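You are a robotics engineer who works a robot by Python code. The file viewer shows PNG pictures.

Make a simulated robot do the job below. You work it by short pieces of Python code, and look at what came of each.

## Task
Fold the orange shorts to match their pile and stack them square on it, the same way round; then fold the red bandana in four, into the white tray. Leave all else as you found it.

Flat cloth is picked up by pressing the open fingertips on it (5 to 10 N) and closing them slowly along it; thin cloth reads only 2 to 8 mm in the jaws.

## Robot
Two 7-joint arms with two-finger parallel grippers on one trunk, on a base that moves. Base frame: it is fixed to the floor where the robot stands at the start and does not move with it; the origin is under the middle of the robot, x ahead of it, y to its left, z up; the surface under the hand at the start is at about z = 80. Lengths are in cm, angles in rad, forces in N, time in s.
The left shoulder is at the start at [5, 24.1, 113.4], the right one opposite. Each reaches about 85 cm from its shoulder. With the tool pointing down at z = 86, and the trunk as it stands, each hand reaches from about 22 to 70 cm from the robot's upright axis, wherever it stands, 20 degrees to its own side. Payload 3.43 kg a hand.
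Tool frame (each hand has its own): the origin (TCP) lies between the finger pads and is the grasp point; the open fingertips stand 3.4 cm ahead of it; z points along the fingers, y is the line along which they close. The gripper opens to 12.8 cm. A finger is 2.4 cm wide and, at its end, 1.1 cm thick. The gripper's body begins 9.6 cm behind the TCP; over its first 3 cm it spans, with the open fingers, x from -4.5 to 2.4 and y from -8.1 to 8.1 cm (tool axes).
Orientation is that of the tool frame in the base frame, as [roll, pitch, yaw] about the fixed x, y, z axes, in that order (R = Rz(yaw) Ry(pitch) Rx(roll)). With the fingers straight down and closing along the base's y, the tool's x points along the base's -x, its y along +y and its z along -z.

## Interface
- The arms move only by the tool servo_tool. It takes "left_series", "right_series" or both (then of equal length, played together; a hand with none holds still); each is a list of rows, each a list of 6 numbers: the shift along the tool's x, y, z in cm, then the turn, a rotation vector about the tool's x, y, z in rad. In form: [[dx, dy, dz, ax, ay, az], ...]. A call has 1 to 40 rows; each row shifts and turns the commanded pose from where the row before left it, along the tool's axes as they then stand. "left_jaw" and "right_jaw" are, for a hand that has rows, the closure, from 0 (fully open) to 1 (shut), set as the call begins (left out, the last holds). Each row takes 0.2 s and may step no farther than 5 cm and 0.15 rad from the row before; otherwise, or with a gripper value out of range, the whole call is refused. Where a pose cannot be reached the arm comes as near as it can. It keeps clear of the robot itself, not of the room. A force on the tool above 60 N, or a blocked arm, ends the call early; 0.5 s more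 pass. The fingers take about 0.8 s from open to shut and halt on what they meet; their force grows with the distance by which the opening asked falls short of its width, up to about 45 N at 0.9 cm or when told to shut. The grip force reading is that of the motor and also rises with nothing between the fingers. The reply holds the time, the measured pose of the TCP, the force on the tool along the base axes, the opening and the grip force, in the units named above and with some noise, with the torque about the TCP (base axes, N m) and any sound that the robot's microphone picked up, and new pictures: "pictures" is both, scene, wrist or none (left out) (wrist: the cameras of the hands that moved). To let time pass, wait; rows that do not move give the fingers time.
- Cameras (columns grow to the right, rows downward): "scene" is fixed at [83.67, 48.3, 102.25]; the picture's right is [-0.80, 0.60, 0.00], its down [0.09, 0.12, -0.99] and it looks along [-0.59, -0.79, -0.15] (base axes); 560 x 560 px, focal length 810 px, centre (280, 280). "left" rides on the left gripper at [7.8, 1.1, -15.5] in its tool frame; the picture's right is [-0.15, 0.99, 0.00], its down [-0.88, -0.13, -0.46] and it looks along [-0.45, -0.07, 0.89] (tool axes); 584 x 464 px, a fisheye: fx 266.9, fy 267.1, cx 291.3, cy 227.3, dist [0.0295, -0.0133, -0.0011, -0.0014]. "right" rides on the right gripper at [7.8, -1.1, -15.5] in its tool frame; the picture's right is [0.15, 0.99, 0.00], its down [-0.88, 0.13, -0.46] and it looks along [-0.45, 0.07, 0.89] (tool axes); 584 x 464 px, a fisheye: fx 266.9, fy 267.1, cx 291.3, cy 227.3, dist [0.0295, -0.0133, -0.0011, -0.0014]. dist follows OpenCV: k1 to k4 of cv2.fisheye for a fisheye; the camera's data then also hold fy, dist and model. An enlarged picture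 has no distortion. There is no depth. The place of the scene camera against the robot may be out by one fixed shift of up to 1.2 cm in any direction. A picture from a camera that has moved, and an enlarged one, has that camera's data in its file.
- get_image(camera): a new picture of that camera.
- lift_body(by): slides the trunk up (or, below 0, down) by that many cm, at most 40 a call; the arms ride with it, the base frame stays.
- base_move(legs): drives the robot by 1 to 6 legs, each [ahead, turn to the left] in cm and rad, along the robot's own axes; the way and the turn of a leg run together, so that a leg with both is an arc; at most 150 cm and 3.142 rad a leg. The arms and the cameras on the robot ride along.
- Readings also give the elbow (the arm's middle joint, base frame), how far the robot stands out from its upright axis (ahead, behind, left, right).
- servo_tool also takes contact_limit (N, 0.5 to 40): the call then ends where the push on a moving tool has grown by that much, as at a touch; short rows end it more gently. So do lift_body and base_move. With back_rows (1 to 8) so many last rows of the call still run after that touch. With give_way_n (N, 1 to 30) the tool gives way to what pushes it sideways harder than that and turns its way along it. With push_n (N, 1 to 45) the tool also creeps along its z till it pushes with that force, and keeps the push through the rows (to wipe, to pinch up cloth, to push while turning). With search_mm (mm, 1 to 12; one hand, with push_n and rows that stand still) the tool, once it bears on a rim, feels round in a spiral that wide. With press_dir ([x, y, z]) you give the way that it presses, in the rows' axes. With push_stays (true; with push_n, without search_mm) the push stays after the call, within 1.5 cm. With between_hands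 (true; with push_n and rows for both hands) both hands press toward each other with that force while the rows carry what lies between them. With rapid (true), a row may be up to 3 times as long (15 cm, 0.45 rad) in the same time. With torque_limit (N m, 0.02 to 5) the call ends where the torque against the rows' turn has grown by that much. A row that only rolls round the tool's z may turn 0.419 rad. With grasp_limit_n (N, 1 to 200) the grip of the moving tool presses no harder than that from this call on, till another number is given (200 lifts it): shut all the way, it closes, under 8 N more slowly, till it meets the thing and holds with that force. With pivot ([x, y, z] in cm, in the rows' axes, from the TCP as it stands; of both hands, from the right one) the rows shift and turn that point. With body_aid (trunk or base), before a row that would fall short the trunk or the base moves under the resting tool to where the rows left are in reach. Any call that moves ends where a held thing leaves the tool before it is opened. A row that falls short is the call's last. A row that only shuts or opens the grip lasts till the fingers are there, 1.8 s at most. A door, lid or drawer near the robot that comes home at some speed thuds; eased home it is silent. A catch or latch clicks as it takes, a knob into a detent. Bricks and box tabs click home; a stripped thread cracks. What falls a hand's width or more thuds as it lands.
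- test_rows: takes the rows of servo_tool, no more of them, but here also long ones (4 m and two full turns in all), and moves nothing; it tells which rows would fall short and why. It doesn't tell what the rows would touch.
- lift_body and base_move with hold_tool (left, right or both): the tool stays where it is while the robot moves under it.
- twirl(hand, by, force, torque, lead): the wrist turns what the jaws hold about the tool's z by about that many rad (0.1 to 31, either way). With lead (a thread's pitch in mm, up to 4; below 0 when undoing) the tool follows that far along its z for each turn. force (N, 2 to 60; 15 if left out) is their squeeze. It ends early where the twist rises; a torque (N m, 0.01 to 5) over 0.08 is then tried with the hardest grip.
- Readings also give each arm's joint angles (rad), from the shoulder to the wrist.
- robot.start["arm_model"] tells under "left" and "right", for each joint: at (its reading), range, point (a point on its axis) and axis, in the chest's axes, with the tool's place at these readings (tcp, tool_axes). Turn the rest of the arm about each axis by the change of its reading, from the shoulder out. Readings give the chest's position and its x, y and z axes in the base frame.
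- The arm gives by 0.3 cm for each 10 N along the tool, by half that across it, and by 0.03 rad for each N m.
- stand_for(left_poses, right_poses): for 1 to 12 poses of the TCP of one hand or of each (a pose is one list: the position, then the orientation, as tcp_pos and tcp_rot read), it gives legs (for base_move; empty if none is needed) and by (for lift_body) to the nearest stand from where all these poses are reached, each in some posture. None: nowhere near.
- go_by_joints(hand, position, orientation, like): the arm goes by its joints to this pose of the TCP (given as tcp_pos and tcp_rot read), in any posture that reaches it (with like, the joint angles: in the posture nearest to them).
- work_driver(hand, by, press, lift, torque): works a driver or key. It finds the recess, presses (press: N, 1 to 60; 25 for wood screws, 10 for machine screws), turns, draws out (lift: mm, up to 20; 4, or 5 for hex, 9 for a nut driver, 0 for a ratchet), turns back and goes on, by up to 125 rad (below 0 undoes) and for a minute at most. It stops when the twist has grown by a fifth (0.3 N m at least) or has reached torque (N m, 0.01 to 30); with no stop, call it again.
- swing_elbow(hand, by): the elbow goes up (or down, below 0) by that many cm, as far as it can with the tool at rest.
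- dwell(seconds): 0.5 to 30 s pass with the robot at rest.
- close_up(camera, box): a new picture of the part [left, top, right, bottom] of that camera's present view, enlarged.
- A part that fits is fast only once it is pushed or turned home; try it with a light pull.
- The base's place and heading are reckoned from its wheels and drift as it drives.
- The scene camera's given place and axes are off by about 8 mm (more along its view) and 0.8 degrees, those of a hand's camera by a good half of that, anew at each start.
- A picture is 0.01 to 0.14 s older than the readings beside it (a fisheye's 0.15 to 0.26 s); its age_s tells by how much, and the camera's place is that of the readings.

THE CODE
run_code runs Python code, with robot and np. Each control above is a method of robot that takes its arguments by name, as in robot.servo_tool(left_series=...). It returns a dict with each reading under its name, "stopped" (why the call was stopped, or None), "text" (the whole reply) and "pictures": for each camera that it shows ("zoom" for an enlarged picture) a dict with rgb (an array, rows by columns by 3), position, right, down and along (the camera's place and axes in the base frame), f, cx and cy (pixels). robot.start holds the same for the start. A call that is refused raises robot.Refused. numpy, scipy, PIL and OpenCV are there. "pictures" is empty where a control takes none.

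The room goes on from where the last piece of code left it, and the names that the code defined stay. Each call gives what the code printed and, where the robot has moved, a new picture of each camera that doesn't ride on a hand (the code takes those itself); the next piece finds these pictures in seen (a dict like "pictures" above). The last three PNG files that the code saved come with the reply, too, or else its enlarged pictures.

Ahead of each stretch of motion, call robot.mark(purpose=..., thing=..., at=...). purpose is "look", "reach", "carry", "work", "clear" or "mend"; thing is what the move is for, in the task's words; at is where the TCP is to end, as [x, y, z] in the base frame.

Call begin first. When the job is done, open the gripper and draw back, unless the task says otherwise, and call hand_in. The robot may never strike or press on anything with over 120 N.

Request:
begin()

```text
The code runs in /workdir/runs/start0.
time: 0.0
left_tcp_pos: [35.52, 11.58, 101.21]
left_tcp_rot: [-3.14, 0.0, -3.136]
left_ft_force: [0.0, 0.0, 0.0]
left_moment: [0.0, 0.0, 0.0]
left_gripper_width: 12.79
left_grasp_force: 0.1
left_joint angles: [1.78, 0.628, -1.405, 2.058, 1.859, -1.742, 1.473]
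left_elbow: [30.6, 40.7, 119.1]
right_tcp_pos: [29.59, -22.62, 101.89]
right_tcp_rot: [3.14, -0.002, 3.14]
right_ft_force: [0.0, 0.0, 0.0]
right_moment: [0.0, 0.0, 0.0]
right_gripper_width: 12.79
right_grasp_force: 0.0
right_joint angles: [-0.286, 2.318, 0.628, 2.34, -0.888, 1.244, -2.14]
right_elbow: [12.8, -46.1, 133.9]
trunk travel left (down, up): [-30.5, 9.6]
robot x, y, heading: [-0.14, 0.01, 0.003]
stands out: [40.0, 28.0, 47.0, 53.0]
chest position: [-0.0, 0.0, 113.37]
chest axes: [[1.0, 0.0, 0.0], [0.0, 1.0, 0.0], [0.0, 0.0, 1.0]]
at 0 s; pictures: scene
```

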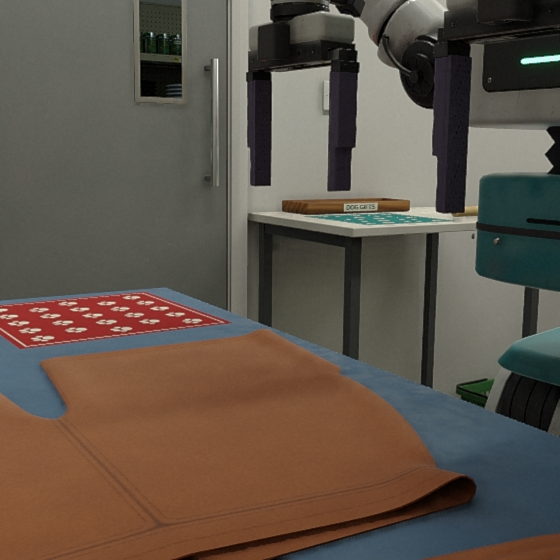

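```python
from PIL import Image
import json
print(robot.start.keys())
def save(p,name,s=1):
    im=Image.fromarray(p['rgb'])
    if s!=1: im=im.resize((int(im.width*s),int(im.height*s)),Image.LANCZOS)
    im.save(name)
P={}
for c in ['left','right']:
    r=robot.get_image(camera=c)
    p=r['pictures'][c]; P[c]=p
    print({k:v for k,v in p.items() if k!='rgb'})
    save(p,c+'0.png',2)
print(robot.start['arm_model'])
print({k:v for k,v in robot.start['pictures']['scene'].items() if k!='rgb'})
```

```text
dict_keys(['stopped', 'text', 'time', 'left_tcp_pos', 'left_tcp_rot', 'left_ft_force', 'left_moment', 'left_gripper_width', 'left_grasp_force', 'left_joint angles', 'left_elbow', 'right_tcp_pos', 'right_tcp_rot', 'right_ft_force', 'right_moment', 'right_gripper_width', 'right_grasp_force', 'right_joint angles', 'right_elbow', 'trunk travel left (down, up)', 'robot x, y, heading', 'stands out', 'chest position', 'chest axes', 'pictures', 'arm_model'])
{'position': array([ 27.73,  12.75, 116.64]), 'right': array([ 0.141 ,  0.99  , -0.0018]), 'down': array([ 0.8813, -0.1247,  0.4559]), 'along': array([ 0.4511, -0.0658, -0.89  ]), 'f': 266.9, 'cx': 291.3, 'cy': 227.3, 'fy': 267.1, 'dist': array([ 0.0295, -0.0133, -0.0011, -0.0014]), 'model': 'fisheye', 'age_s': 0.199}
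{'position': array([ 21.86, -23.75, 117.4 ]), 'right': array([-1.451e-01,  9.894e-01,  6.000e-04]), 'down': array([0.881 , 0.1289, 0.4552]), 'along': array([ 0.4503,  0.0665, -0.8904]), 'f': 266.9, 'cx': 291.3, 'cy': 227.3, 'fy': 267.1, 'dist': array([ 0.0295, -0.0133, -0.0011, -0.0014]), 'model': 'fisheye', 'age_s': 0.216}
{'left': {'at': [1.77971, 0.62762, -1.40482, 2.05705, 1.85947, -1.74097, 1.47341], 'range': [[-1.15192, 2.96706], [-0.40143, 2.56563], [-2.56563, 2.56563], [0.03491, 2.51327], [-2.86234, 2.86234], [-2.00713, 2.00713], [-3.00197, 3.00197]], 'point': [[5.0, 17.68, 0.0], [5.0, 24.12, 0.0], [12.36, 29.58, 1.56], [30.61, 40.72, 5.77], [33.47, 31.6, 7.97], [35.52, 11.61, 11.45], [35.52, 11.6, 5.95]], 'axis': [[0.0, -1.0, 0.0], [-0.2074, 0.0, 0.9782], [-0.7918, -0.5872, -0.1679], [0.2995, -0.1337, -0.9447], [-0.1005, 0.9802, -0.1706], [-0.9948, -0.1019, 0.0003], [0.0002, 0.0013, 1.0]], 'slides': [False, False, False, False, False, False, False], 'tcp': [35.52, 11.58, -12.15], 'tool_axes': [[-1.0, -0.0046, 0.0002], [-0.0046, 1.0, -0.0013], [-0.0002, -0.0013, -1.0]]}, 'right': {'at': [-0.28693, 2.31745, 0.62797, 2.34084, -0.88855, 1.24355, -2.1389], 'range': [[-1.15192, 2.96706], [-0.40143, 2.56563], [-2.56563, 2.56563], [0.03491, 2.51327], [-2.86234, 2.86234], [-2.00713, 2.00713], [-3.00197, 3.00197]], 'point': [[5.0, -17.67, 0.0], [5.0, -24.11, 0.0], [6.79, -30.94, 6.06], [12.76, -46.07, 20.56], [19.19, -38.91, 18.67], [29.61, -22.64, 12.12], [29.61, -22.64, 6.62]], 'axis': [[0.0, -1.0, 0.0], [-0.9591, 0.0, 0.283], [0.1922, -0.7339, 0.6515], [-0.3954, 0.5497, 0.7359], [0.511, 0.7974, -0.3211], [-0.8417, 0.5399, 0.0013], [-0.0009, 0.001, -1.0]], 'slides': [False, False, False, False, False, False, False], 'tcp': [29.59, -22.62, -11.48], 'tool_axes': [[-1.0, 0.0021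, 0.0009], [0.0021, 1.0, 0.001], [-0.0009, 0.001, -1.0]]}}
{'position': array([ 83.67,  48.3 , 102.25]), 'right': array([-0.8006,  0.5992,  0.    ]), 'down': array([ 0.0891,  0.119 , -0.9889]), 'along': array([-0.5925, -0.7917, -0.1487]), 'f': 810.5, 'cx': 280.0, 'cy': 280.0, 'age_s': 0.021}
at 0 s; pictures: left0.png, right0.png
```

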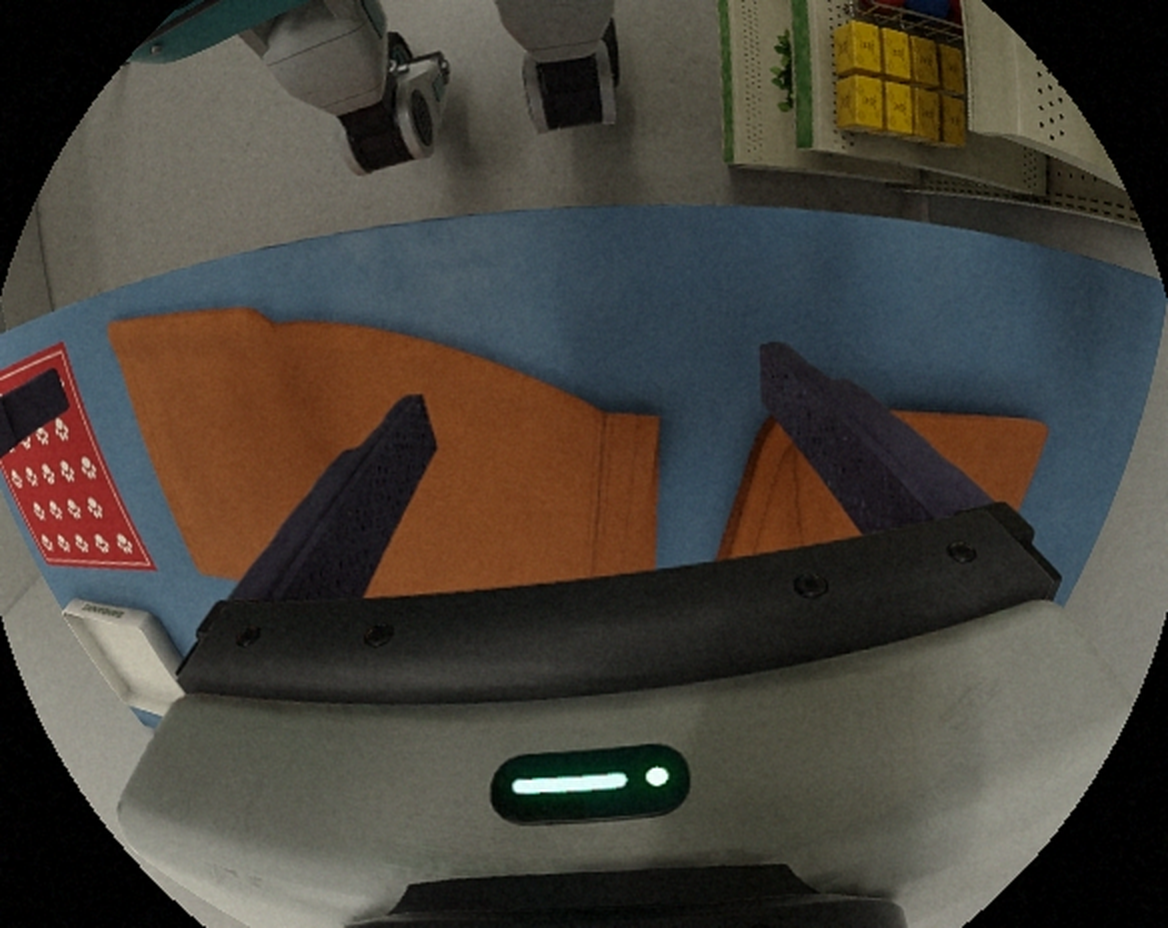

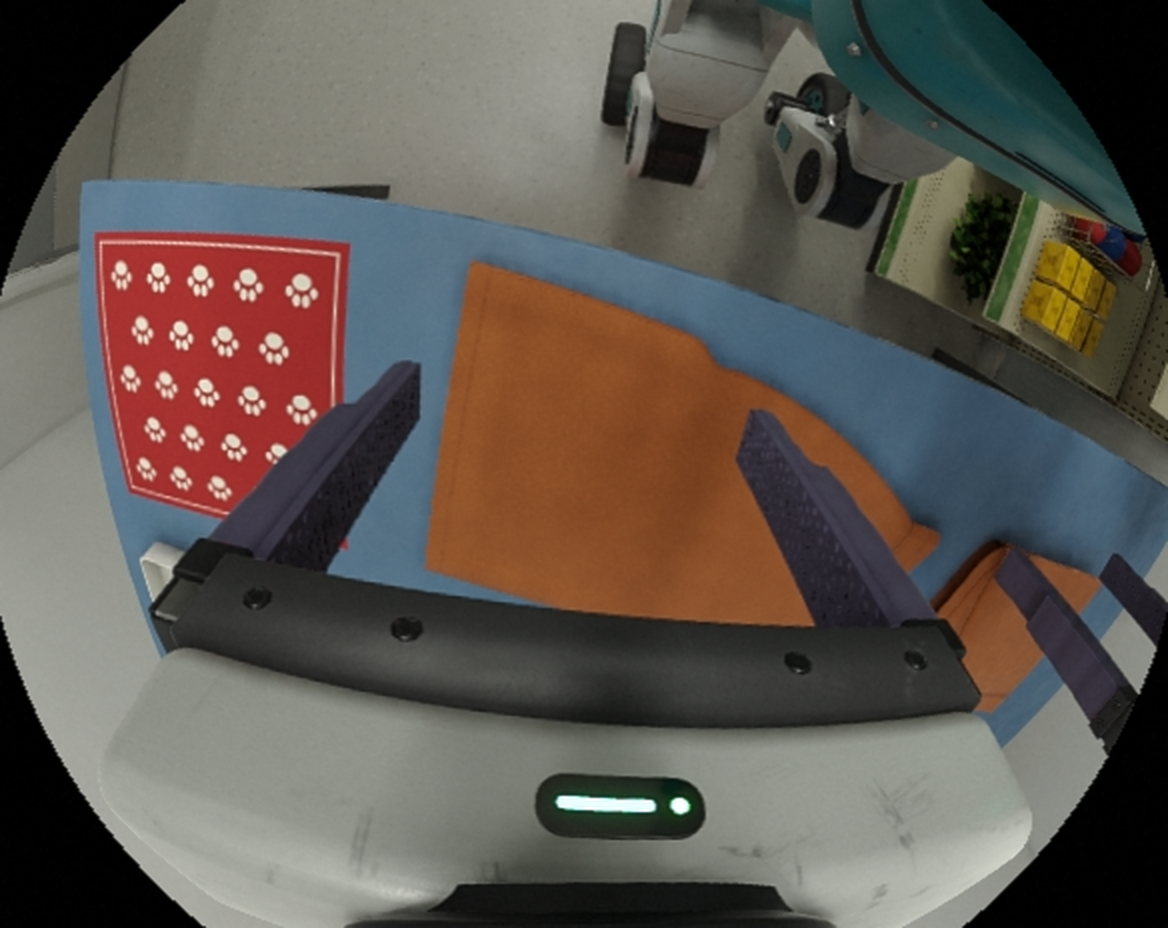

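```python
import cv2
from PIL import ImageDraw
def proj(p,X):
    X=np.asarray(X,float); d=X-p['position']
    x=d@p['right']; y=d@p['down']; z=d@p['along']
    if p.get('model')=='fisheye':
        r=np.hypot(x,y)+1e-9; th=np.arctan2(r,z); k=p['dist']
        td=th*(1+k[0]*th**2+k[1]*th**4+k[2]*th**6+k[3]*th**8)
        u=p['f']*td*x/r+p['cx']; v=p['fy']*td*y/r+p['cy']
        bad=th>1.45
    else:
        u=p['f']*x/z+p['cx']; v=p.get('fy',p['f'])*y/z+p['cy']; bad=z<=0
    u=np.where(bad,-1e4,u); v=np.where(bad,-1e4,v)
    return np.stack([u,v],-1)
def ray(p,u,v):
    a=(u-p['cx'])/p['f']; b=(v-p['cy'])/p.get('fy',p['f'])
    if p.get('model')=='fisheye':
        td=np.hypot(a,b)+1e-12; th=td; k=p['dist']
        for i in range(30): th=td/(1+k[0]*th**2+k[1]*th**4+k[2]*th**6+k[3]*th**8)
        d=np.sin(th)*(a/td*p['right']+b/td*p['down'])+np.cos(th)*p['along']
    else: d=a*p['right']+b*p['down']+p['along']
    return d/np.linalg.norm(d)
def hit(p,u,v,z=80):
    d=ray(p,u,v); t=(z-p['position'][2])/d[2]; return p['position']+t*d
def ortho(p,z=80,xr=(10,100),yr=(-80,70),s=8,grid=10):
    # up = +x, left = +y
    xs=xr[1]-(np.arange(int((xr[1]-xr[0])*s))+.5)/s; ys=yr[1]-(np.arange(int((yr[1]-yr[0])*s))+.5)/s
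    Xg,Yg=np.meshgrid(xs,ys,indexing='ij')
    uv=proj(p,np.stack([Xg,Yg,np.full_like(Xg,z)],-1)).astype(np.float32)
    im=cv2.remap(p['rgb'],uv[...,0],uv[...,1],cv2.INTER_CUBIC)
    im=Image.fromarray(im)
    if grid:
        d=ImageDraw.Draw(im,'RGBA')
        for x in range(int(np.ceil(xr[0]/grid)*grid),int(xr[1])+1,grid):
            d.line([(0,(xr[1]-x)*s),(im.width,(xr[1]-x)*s)],fill=(255,255,255,70)); d.text((2,(xr[1]-x)*s+1),str(x),fill=(255,255,0,255))
        for y in range(int(np.ceil(yr[0]/grid)*grid),int(yr[1])+1,grid):
            d.line([((yr[1]-y)*s,0),((yr[1]-y)*s,im.height)],fill=(255,255,255,70)); d.text(((yr[1]-y)*s+2,2),str(y),fill=(255,255,0,255))
    return im
P['scene']=robot.start['pictures']['scene']
for c in ['left','right','scene']: ortho(P[c]).save('o_'+c+'.png')
```

```text
at 0 s; pictures: o_left.png, o_right.png, o_scene.png
```

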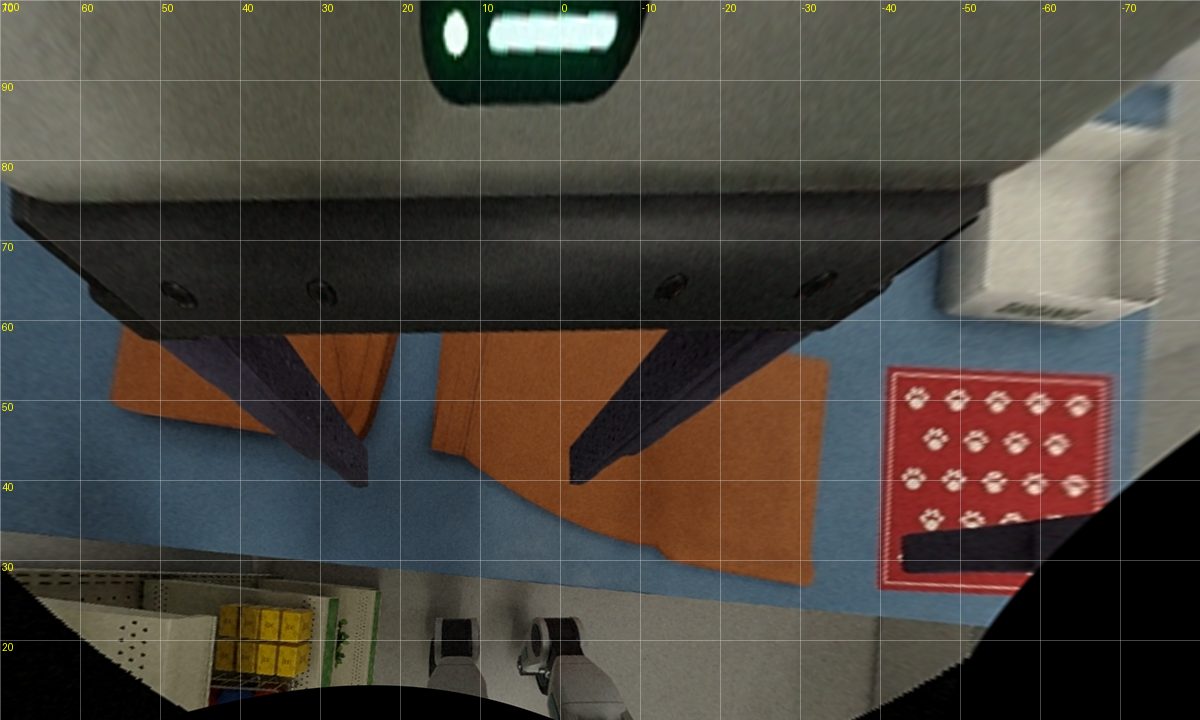

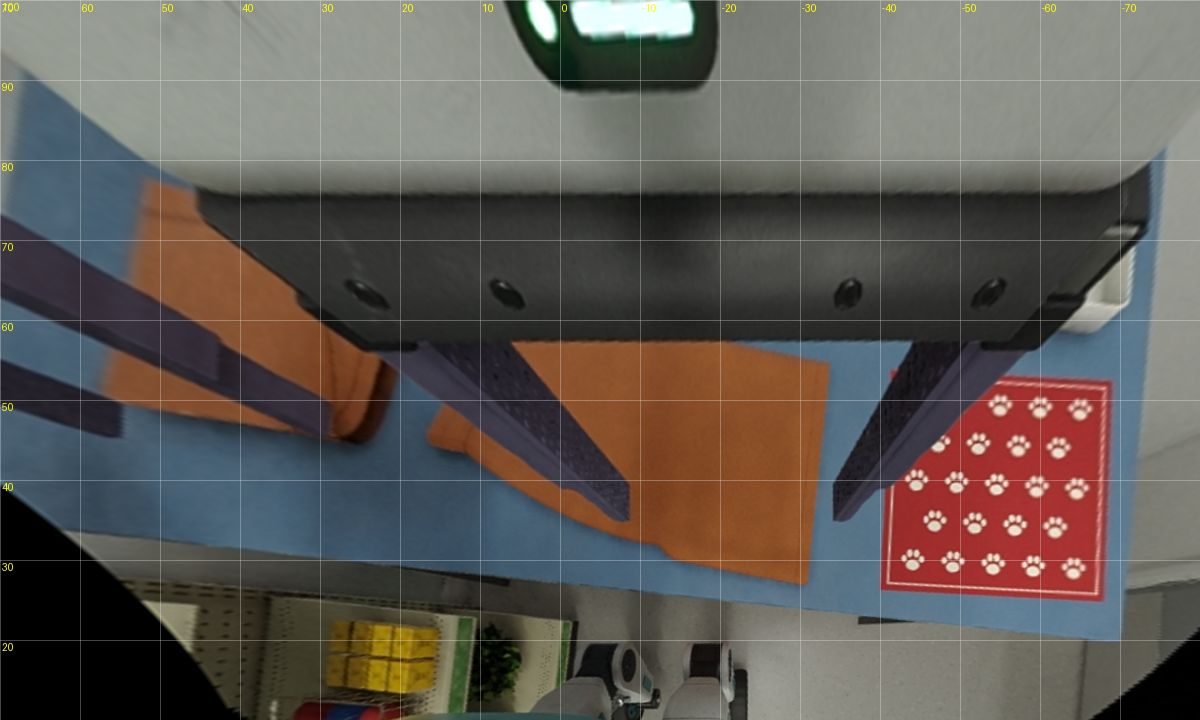

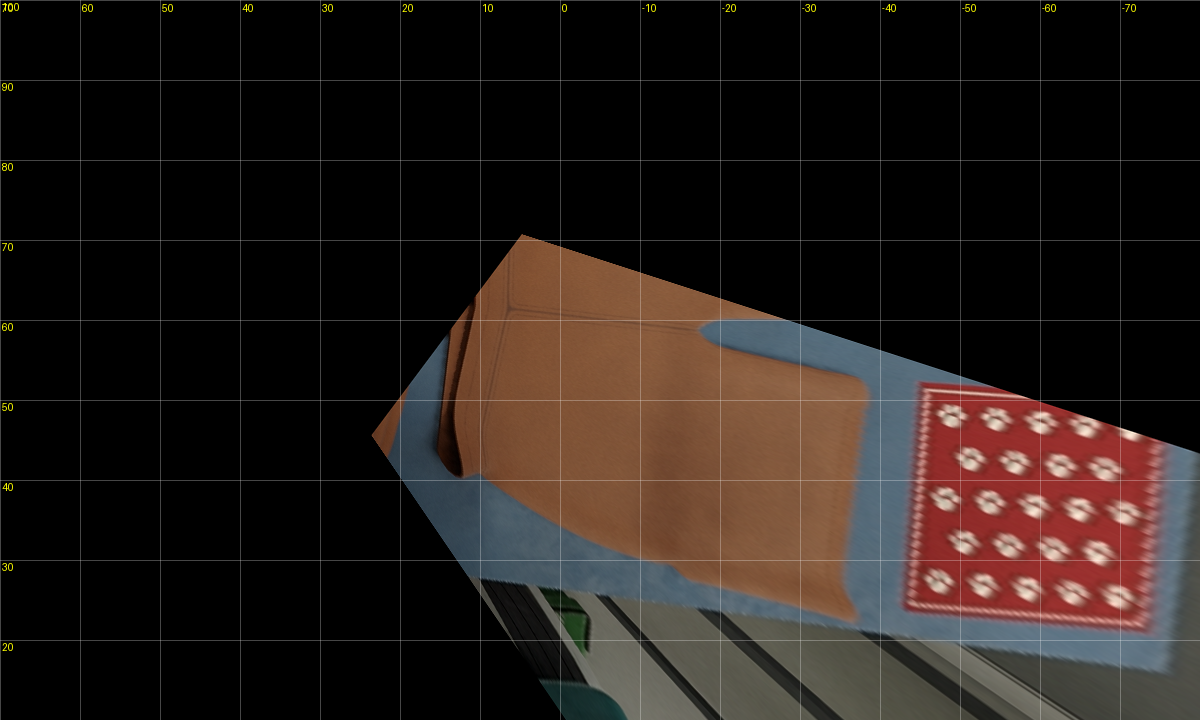

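```python
r=robot.close_up(camera='left',box=[330,170,560,330]); save(r['pictures']['zoom'],'z1.png'); print({k:v for k,v in r['pictures']['zoom'].items() if k!='rgb'}, r['pictures']['zoom']['rgb'].shape)
r=robot.close_up(camera='right',box=[440,240,584,380]); save(r['pictures']['zoom'],'z2.png')
r=robot.close_up(camera='scene',box=[0,280,560,560]); save(r['pictures']['zoom'],'z3.png')
```

```text
{'position': array([ 27.73,  12.75, 116.64]), 'right': array([ 0.141 ,  0.99  , -0.0018]), 'down': array([ 0.8813, -0.1247,  0.4559]), 'along': array([ 0.4511, -0.0658, -0.89  ]), 'f': 379.7, 'cx': -55.7, 'cy': 233.5, 'age_s': 0.199} (584, 584, 3)
at 0 s; pictures: z1.png, z2.png, z3.png
```

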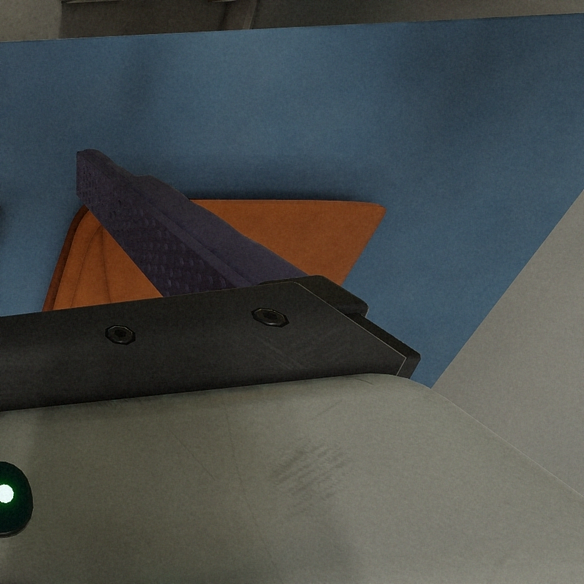

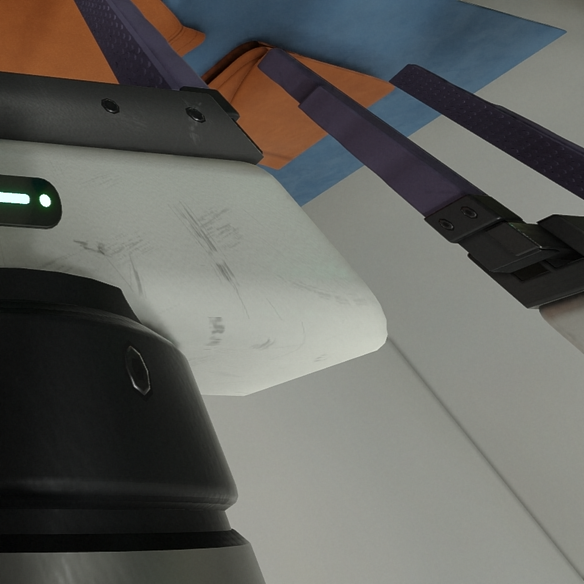

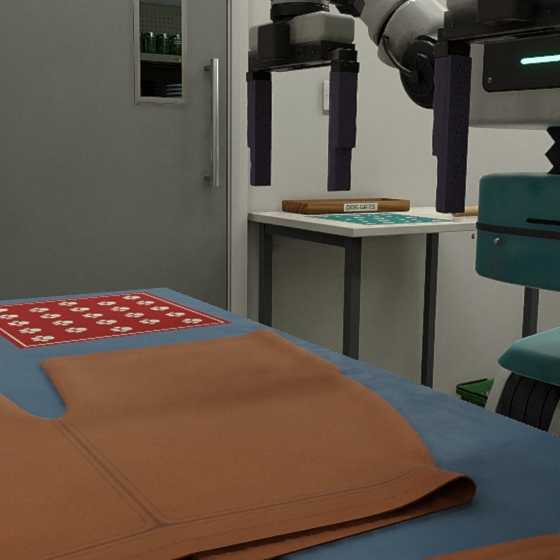

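```python
from scipy.spatial.transform import Rotation as Rot, Slerp
def Rm(rpy): return Rot.from_euler('xyz',rpy).as_matrix()
R0=np.array([[-1,0,0],[0,1,0],[0,0,-1.]])
def RZ(a): return Rot.from_rotvec([0,0,a]).as_matrix()
def RY(a): return Rot.from_rotvec([0,a,0]).as_matrix()
def RX(a): return Rot.from_rotvec([a,0,0]).as_matrix()
last=robot.start
def pose(h,r=None):
    r=r or last
    return np.array(r[h+'_tcp_pos'],float),Rm(r[h+'_tcp_rot'])
def rows_from(p0,Ra,poses):
    rows=[];p=np.array(p0,float);R=Ra
    for q,Q in poses:
        q=np.array(q,float)
        rows.append(list(map(float,R.T@(q-p)))+list(map(float,Rot.from_matrix(R.T@Q).as_rotvec())))
        p,R=q,Q
    return rows
def line(p0,Ra,p1,Rb,n,ease=True):
    sl=Slerp([0,1],Rot.from_matrix([Ra,Rb])); out=[]
    for i in range(1,n+1):
        t=i/n
        if ease: t=0.5*t+0.5*(0.5-0.5*np.cos(np.pi*t))
        out.append((np.array(p0)+(np.array(p1)-np.array(p0))*t,sl(min(t,1)).as_matrix()))
    return out
def show(r):
    print('t',r['time'],'stopped',r['stopped'])
    for h in ['left','right']:
        if h+'_tcp_pos' in r: print(h,r[h+'_tcp_pos'],r[h+'_tcp_rot'],'F',r[h+'_ft_force'],'w',r[h+'_gripper_width'],'g',r[h+'_grasp_force'],'el',r.get(h+'_elbow'))
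    print('chest',r.get('chest position'),'base',r.get('robot x, y, heading'))
p,R=pose('left')
tp=np.array([56,25,112.]); tR=RY(-0.42)@R0
rows=rows_from(p,R,line(p,R,tp,tR,9))
print(tR[:,2])
t=robot.test_rows(left_series=rows); print(t['text'])
```

```text
[ 0.40776045  0.         -0.91308894]
every row is in reach
at 0 s; pictures: scene
```

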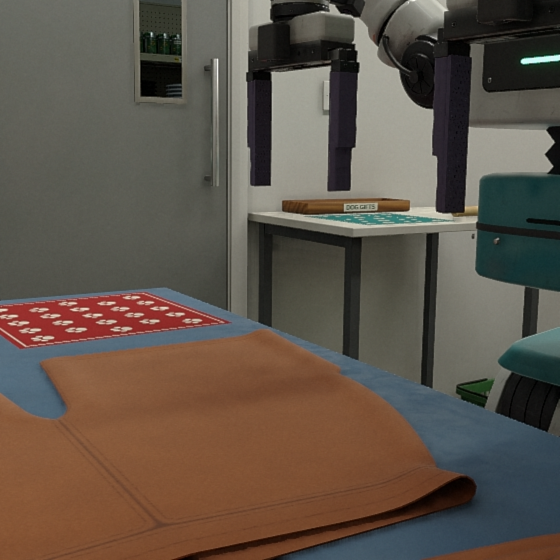

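```python
tp=np.array([59,24,112.])
rows=rows_from(p,R,line(p,R,tp,tR,9))
robot.mark(purpose='look',thing='pile of orange shorts',at=tp.tolist())
last=robot.servo_tool(left_series=rows); show(last)
L1=robot.get_image(camera='left')['pictures']['left']
save(L1,'l1.png',2); ortho(L1,xr=(15,105)).save('o1.png')
```

```text
t 2.2 stopped None
left [59.04, 24.01, 112.03] [-3.136, 0.415, 3.138] F [-0.9, 0.6, -0.2] w 12.79 g 0.0 el [29.0, 42.3, 121.2]
right [29.59, -22.62, 101.89] [3.14, 0.0, 3.14] F [0.4, -0.3, 0.7] w 12.79 g 0.1 el [12.8, -46.1, 134.0]
chest [0.01, 0.0, 113.39] base [-0.14, 0.01, 0.003]
at 2 s; pictures: scene, l1.png, o1.png
```

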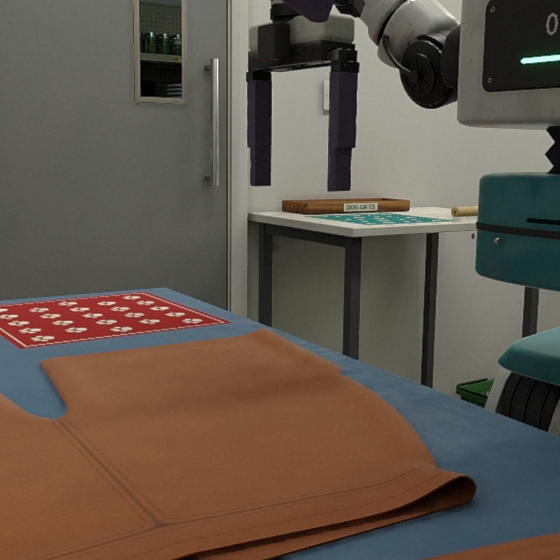

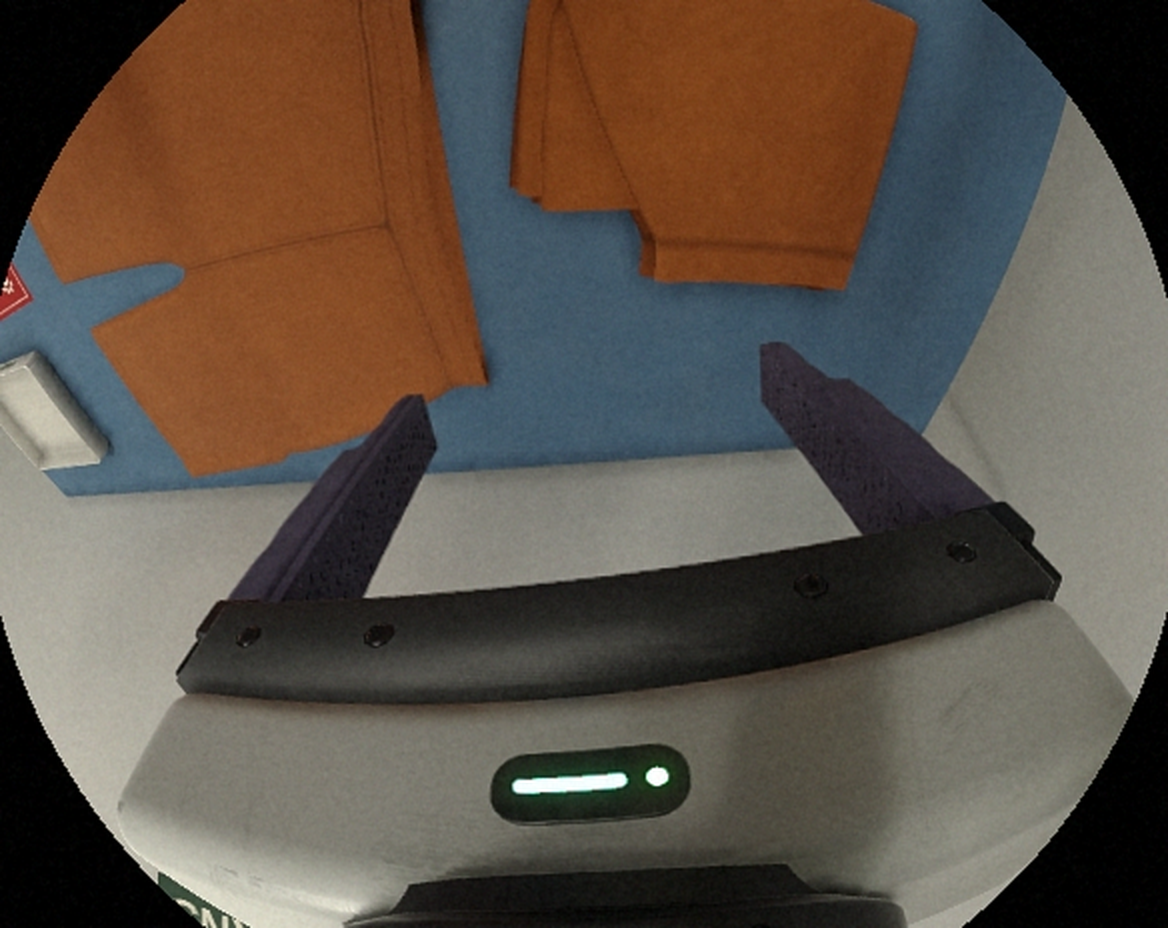

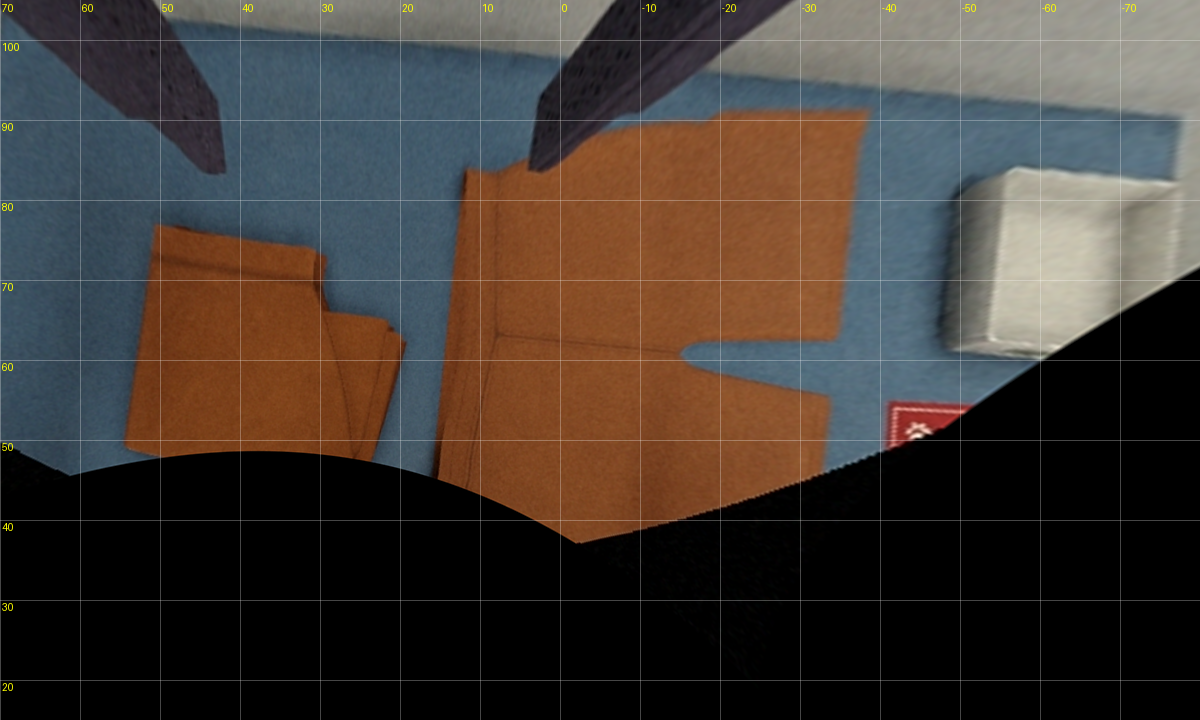

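```python
Z1=robot.close_up(camera='left',box=[240,0,400,160])['pictures']['zoom']; save(Z1,'z1.png',1.8)
Z2=robot.close_up(camera='left',box=[310,0,470,160])['pictures']['zoom']; save(Z2,'z2.png',1.8)
Z3=robot.close_up(camera='left',box=[250,70,340,160])['pictures']['zoom']; save(Z3,'z3.png',1.8)
```

```text
at 2 s; pictures: z1.png, z2.png, z3.png
```

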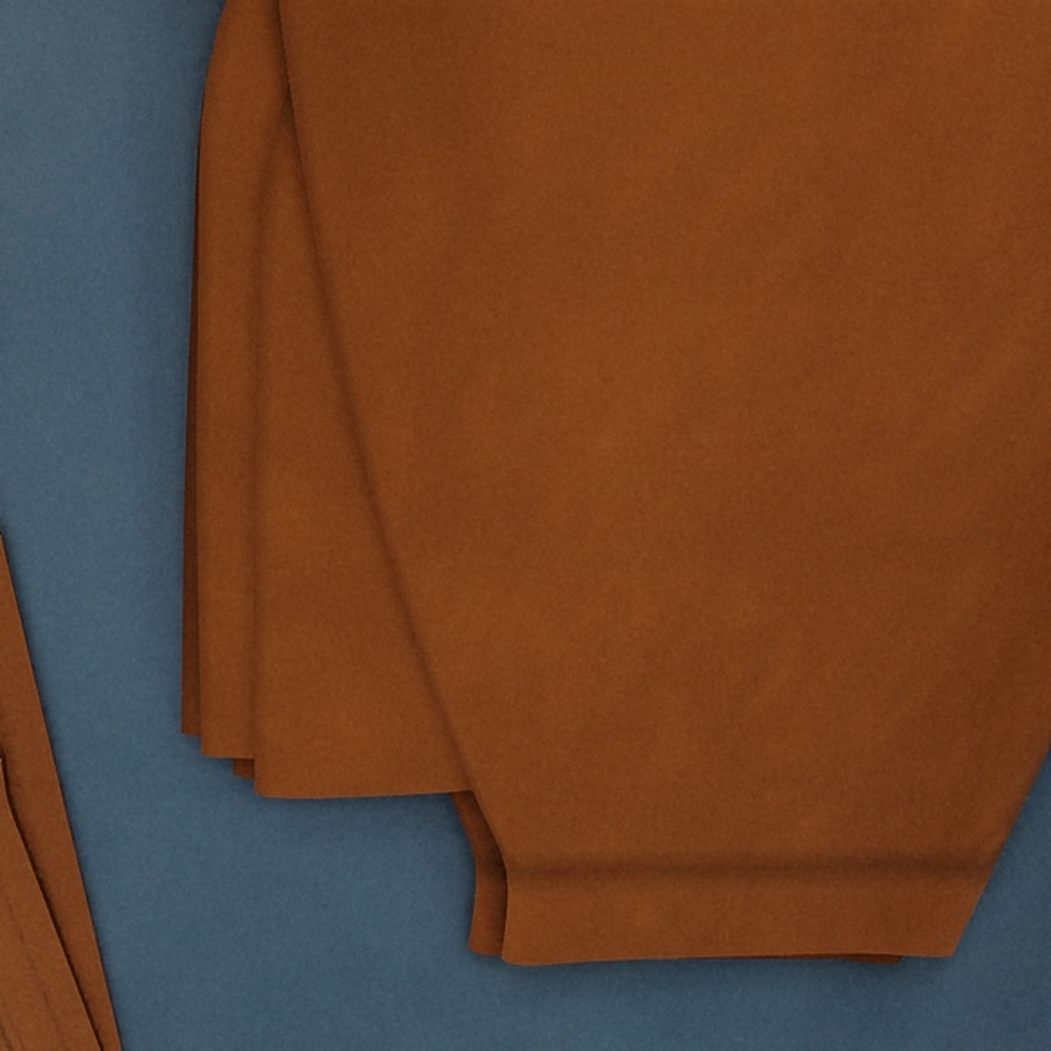

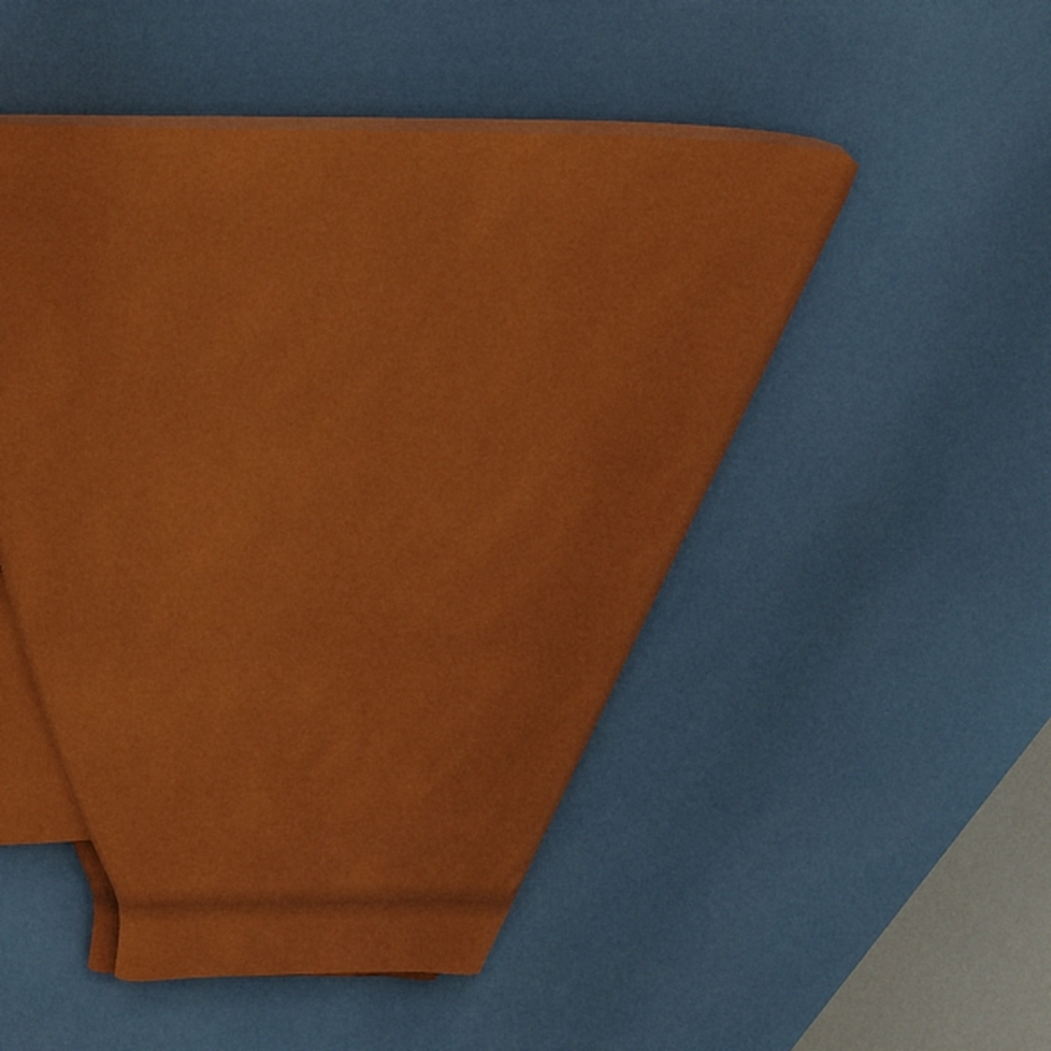

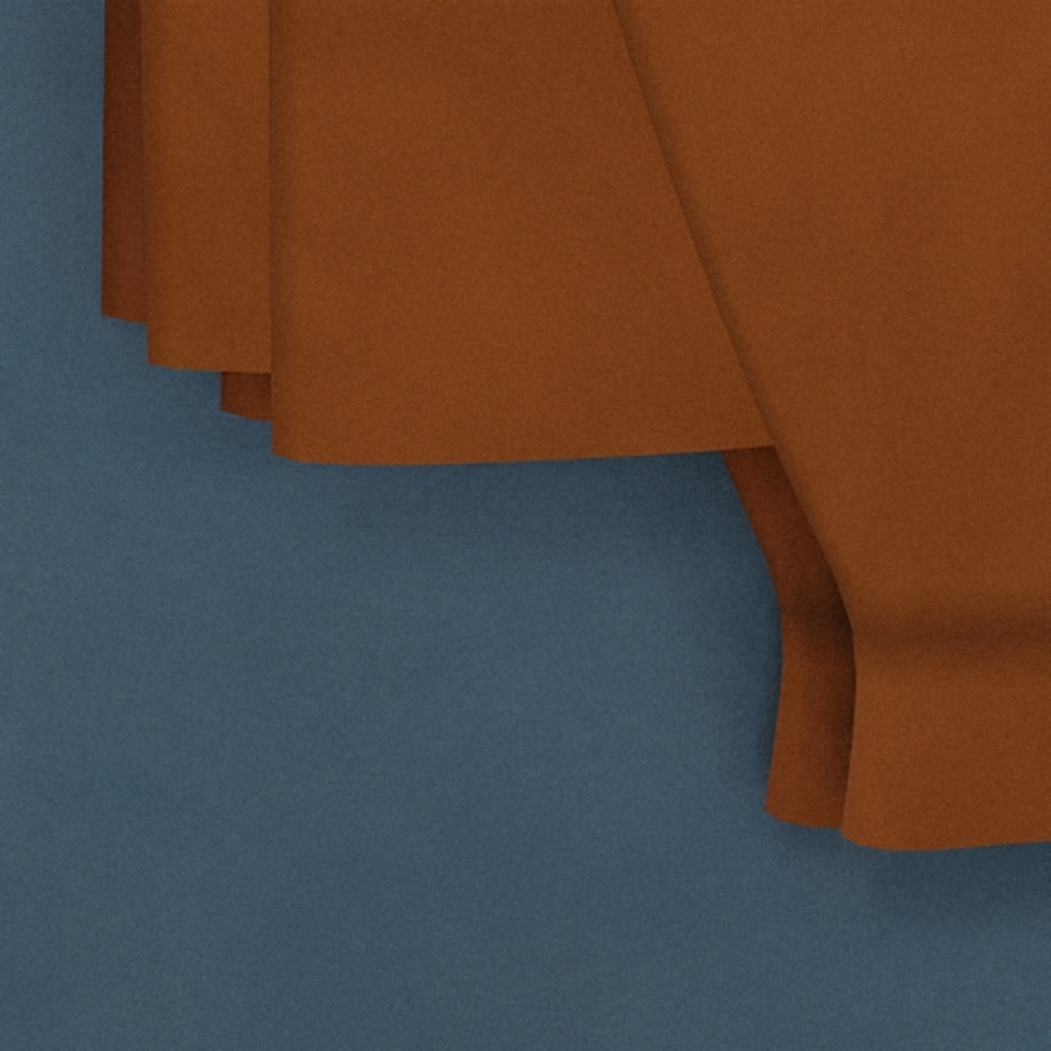

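```python
def tri(obs):
    A=np.zeros((3,3));b=np.zeros(3)
    for p,u,v in obs:
        d=ray(p,u,v);M=np.eye(3)-np.outer(d,d);A+=M;b+=M@p['position']
    X=np.linalg.solve(A,b)
    return X.round(1),[round(float(np.linalg.norm(np.cross(X-p['position'],ray(p,u,v)))),2) for p,u,v in obs]
print(last['text'])
print('knee R',tri([(P['left'],395/2,165/2),(P['right'],672/2,181/2)]))
print('knee L',tri([(P['left'],575/2,127/2),(P['right'],845/2,222/2)]))
ZR=robot.close_up(camera='right',box=[280,0,500,220])['pictures']['zoom']; save(ZR,'z1.png',1.8)
ZS=robot.close_up(camera='scene',box=[360,200,560,460])['pictures']['zoom']; save(ZS,'z2.png',1.5)
Image.fromarray(P['left']['rgb'][0:110,50:340]).resize((1160,440),Image.LANCZOS).save('z3.png')
```

```text
time: 2.2
left_tcp_pos: [59.04, 24.01, 112.03]
left_tcp_rot: [-3.136, 0.415, 3.138]
left_ft_force: [-0.9, 0.6, -0.2]
left_moment: [0.05, -0.45, 0.2]
left_gripper_width: 12.79
left_grasp_force: 0.0
left_joint angles: [1.868, 0.688, -1.368, 1.421, 1.464, -1.677, 0.714]
left_elbow: [29.0, 42.3, 121.2]
right_tcp_pos: [29.59, -22.62, 101.89]
right_tcp_rot: [3.14, 0.0, 3.14]
right_ft_force: [0.4, -0.3, 0.7]
right_moment: [0.09, 0.02, -0.01]
right_gripper_width: 12.79
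right_grasp_force: 0.1
right_joint angles: [-0.288, 2.318, 0.628, 2.342, -0.89, 1.243, -2.138]
right_elbow: [12.8, -46.1, 134.0]
left joints allow a turn about the tool's z of: [3.665, -2.269]
trunk travel left (down, up): [-30.5, 9.6]
robot x, y, heading: [-0.14, 0.01, 0.003]
stands out: [62.0, 28.0, 49.0, 53.0]
chest position: [0.01, 0.0, 113.39]
chest axes: [[1.0, 0.0, -0.0001], [0.0, 1.0, 0.0], [0.0001, 0.0, 1.0]]
knee R (array([ 17.4, -12.1,  41.4]), [0.33, 0.33])
knee L (array([17.4, 13.1, 44.1]), [0.51, 0.51])
at 2 s; pictures: z1.png, z2.png, z3.png
```

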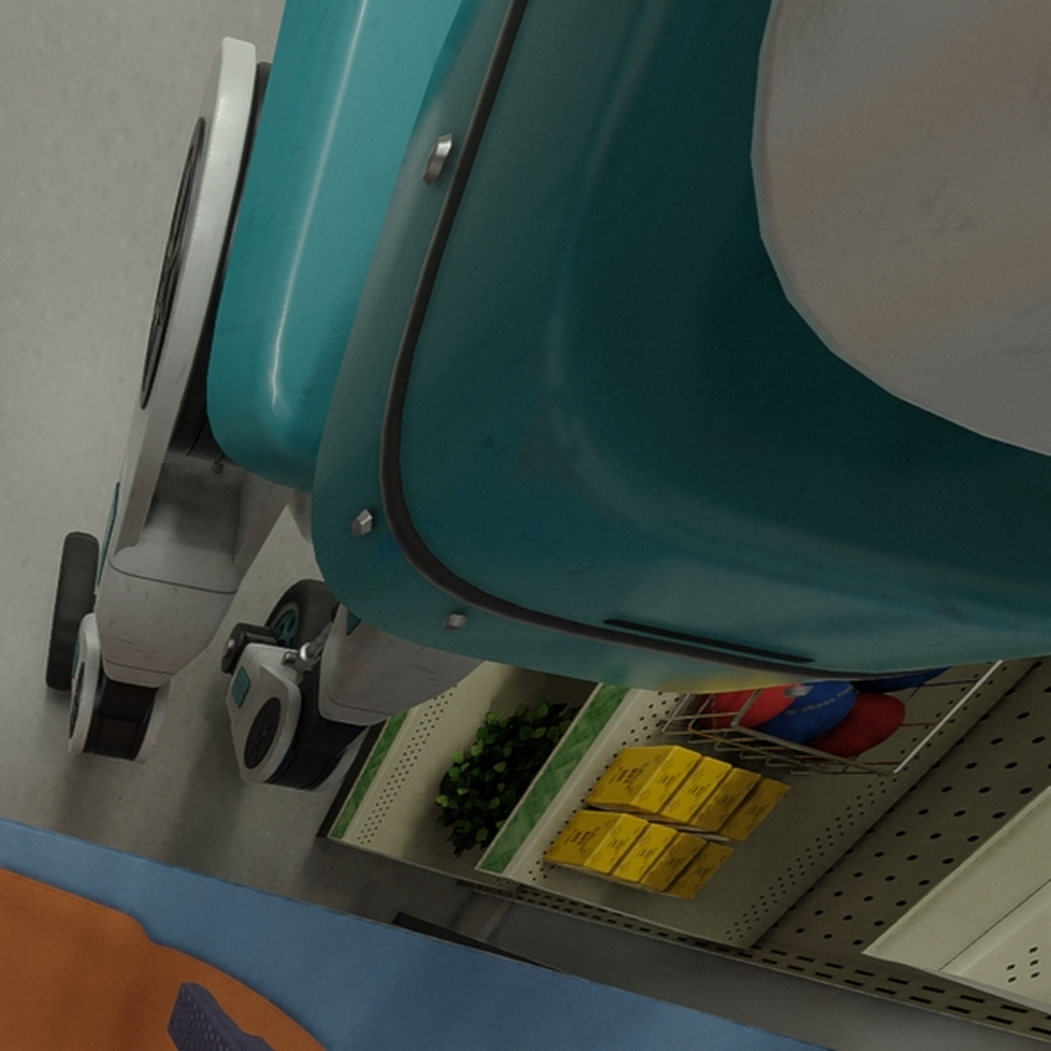

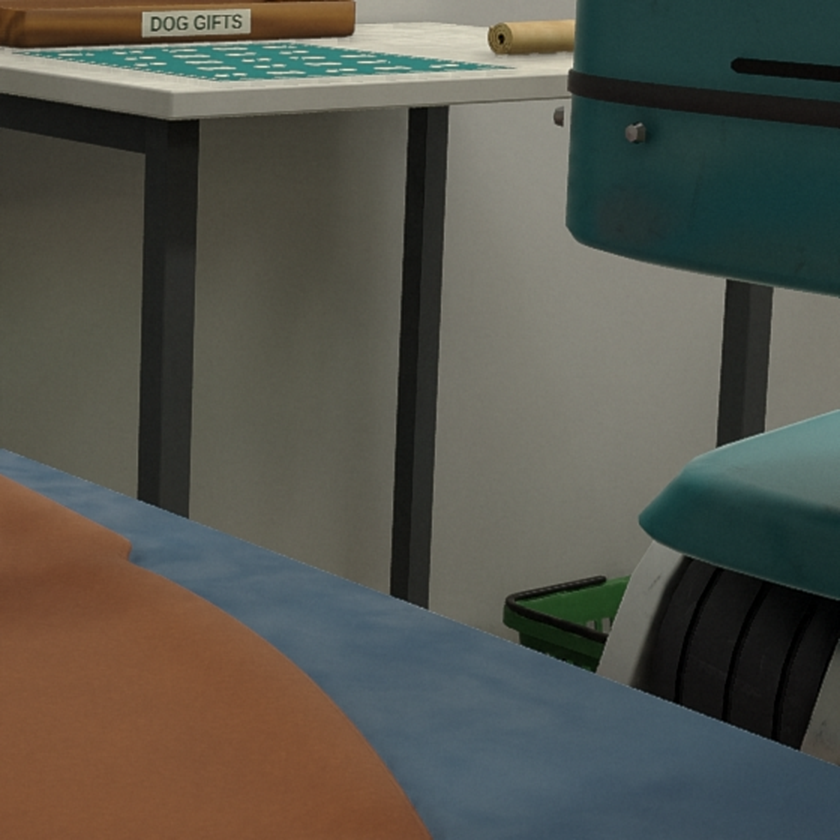

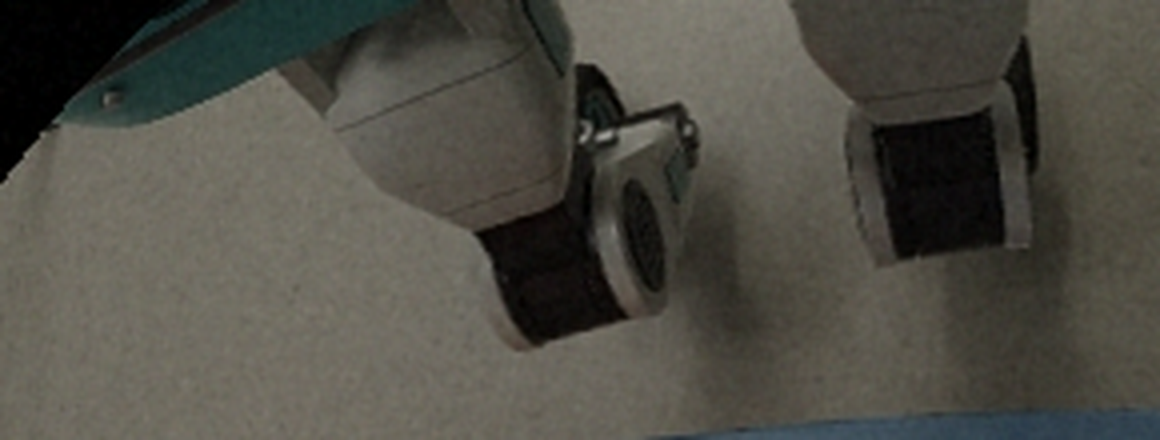

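```python
print('bolt front',tri([(ZS,636/1.5,132/1.5),(ZR,455/1.8,620/1.8)]))
print('bolt side',tri([(ZS,559/1.5,116/1.5),(ZR,362/1.8,521/1.8)]))
print('slot end',tri([(ZS,733/1.5,66/1.5),(ZR,605/1.8,621/1.8)]))
print('hip corner',tri([(ZS,642/1.5,518/1.5),(ZR,222/1.8,455/1.8)]))
Z4=robot.close_up(camera='left',box=[0,90,160,250])['pictures']['zoom']
Z5=robot.close_up(camera='left',box=[120,70,280,230])['pictures']['zoom']
Z6=robot.close_up(camera='left',box=[120,0,280,160])['pictures']['zoom']
def mosaic(ps,**k):
    out=None
    for p in ps:
        a=np.array(ortho(p,grid=0,**k))
        if out is None: out=a
        else:
            m=cv2.erode((a.sum(2)>30).astype(np.uint8),np.ones((5,5)))>0
            out[m]=a[m]
    return Image.fromarray(out)
def gridon(im,xr,yr,s,grid=5):
    d=ImageDraw.Draw(im,'RGBA')
    for x in range(int(np.ceil(xr[0]/grid)*grid),int(xr[1])+1,grid):
        d.line([(0,(xr[1]-x)*s),(im.width,(xr[1]-x)*s)],fill=(255,255,255,50)); d.text((2,(xr[1]-x)*s+1),str(x),fill=(255,255,0,255))
    for y in range(int(np.ceil(yr[0]/grid)*grid),int(yr[1])+1,grid):
        d.line([((yr[1]-y)*s,0),((yr[1]-y)*s,im.height)],fill=(255,255,255,50)); d.text(((yr[1]-y)*s+2,2),str(y),fill=(255,255,0,255))
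    return im
def bright(im,g=1.5): return Image.fromarray(np.clip(np.array(im)*float(g),0,255).astype(np.uint8))
k=dict(xr=(20,100),yr=(-45,25),s=13)
gridon(bright(mosaic([P['left'],L1,Z4,Z5,Z6],z=80.5,**k)),**k).save('m1.png')
k=dict(xr=(40,85),yr=(15,60),s=20)
gridon(bright(mosaic([P['left'],L1,Z1,Z2],z=82,**k)),**k).save('m2.png')
save(Z6,'z3.png',1.8)
```

```text
bolt front (array([13.5, -7.3, 93.2]), [0.44, 0.44])
bolt side (array([ 11.3, -12.4,  93.3]), [0.43, 0.43])
slot end (array([13.5, -3.5, 95.6]), [0.42, 0.42])
hip corner (array([  3. , -14.5,  77.1]), [0.4, 0.4])
at 2 s; pictures: m1.png, m2.png, z3.png
```

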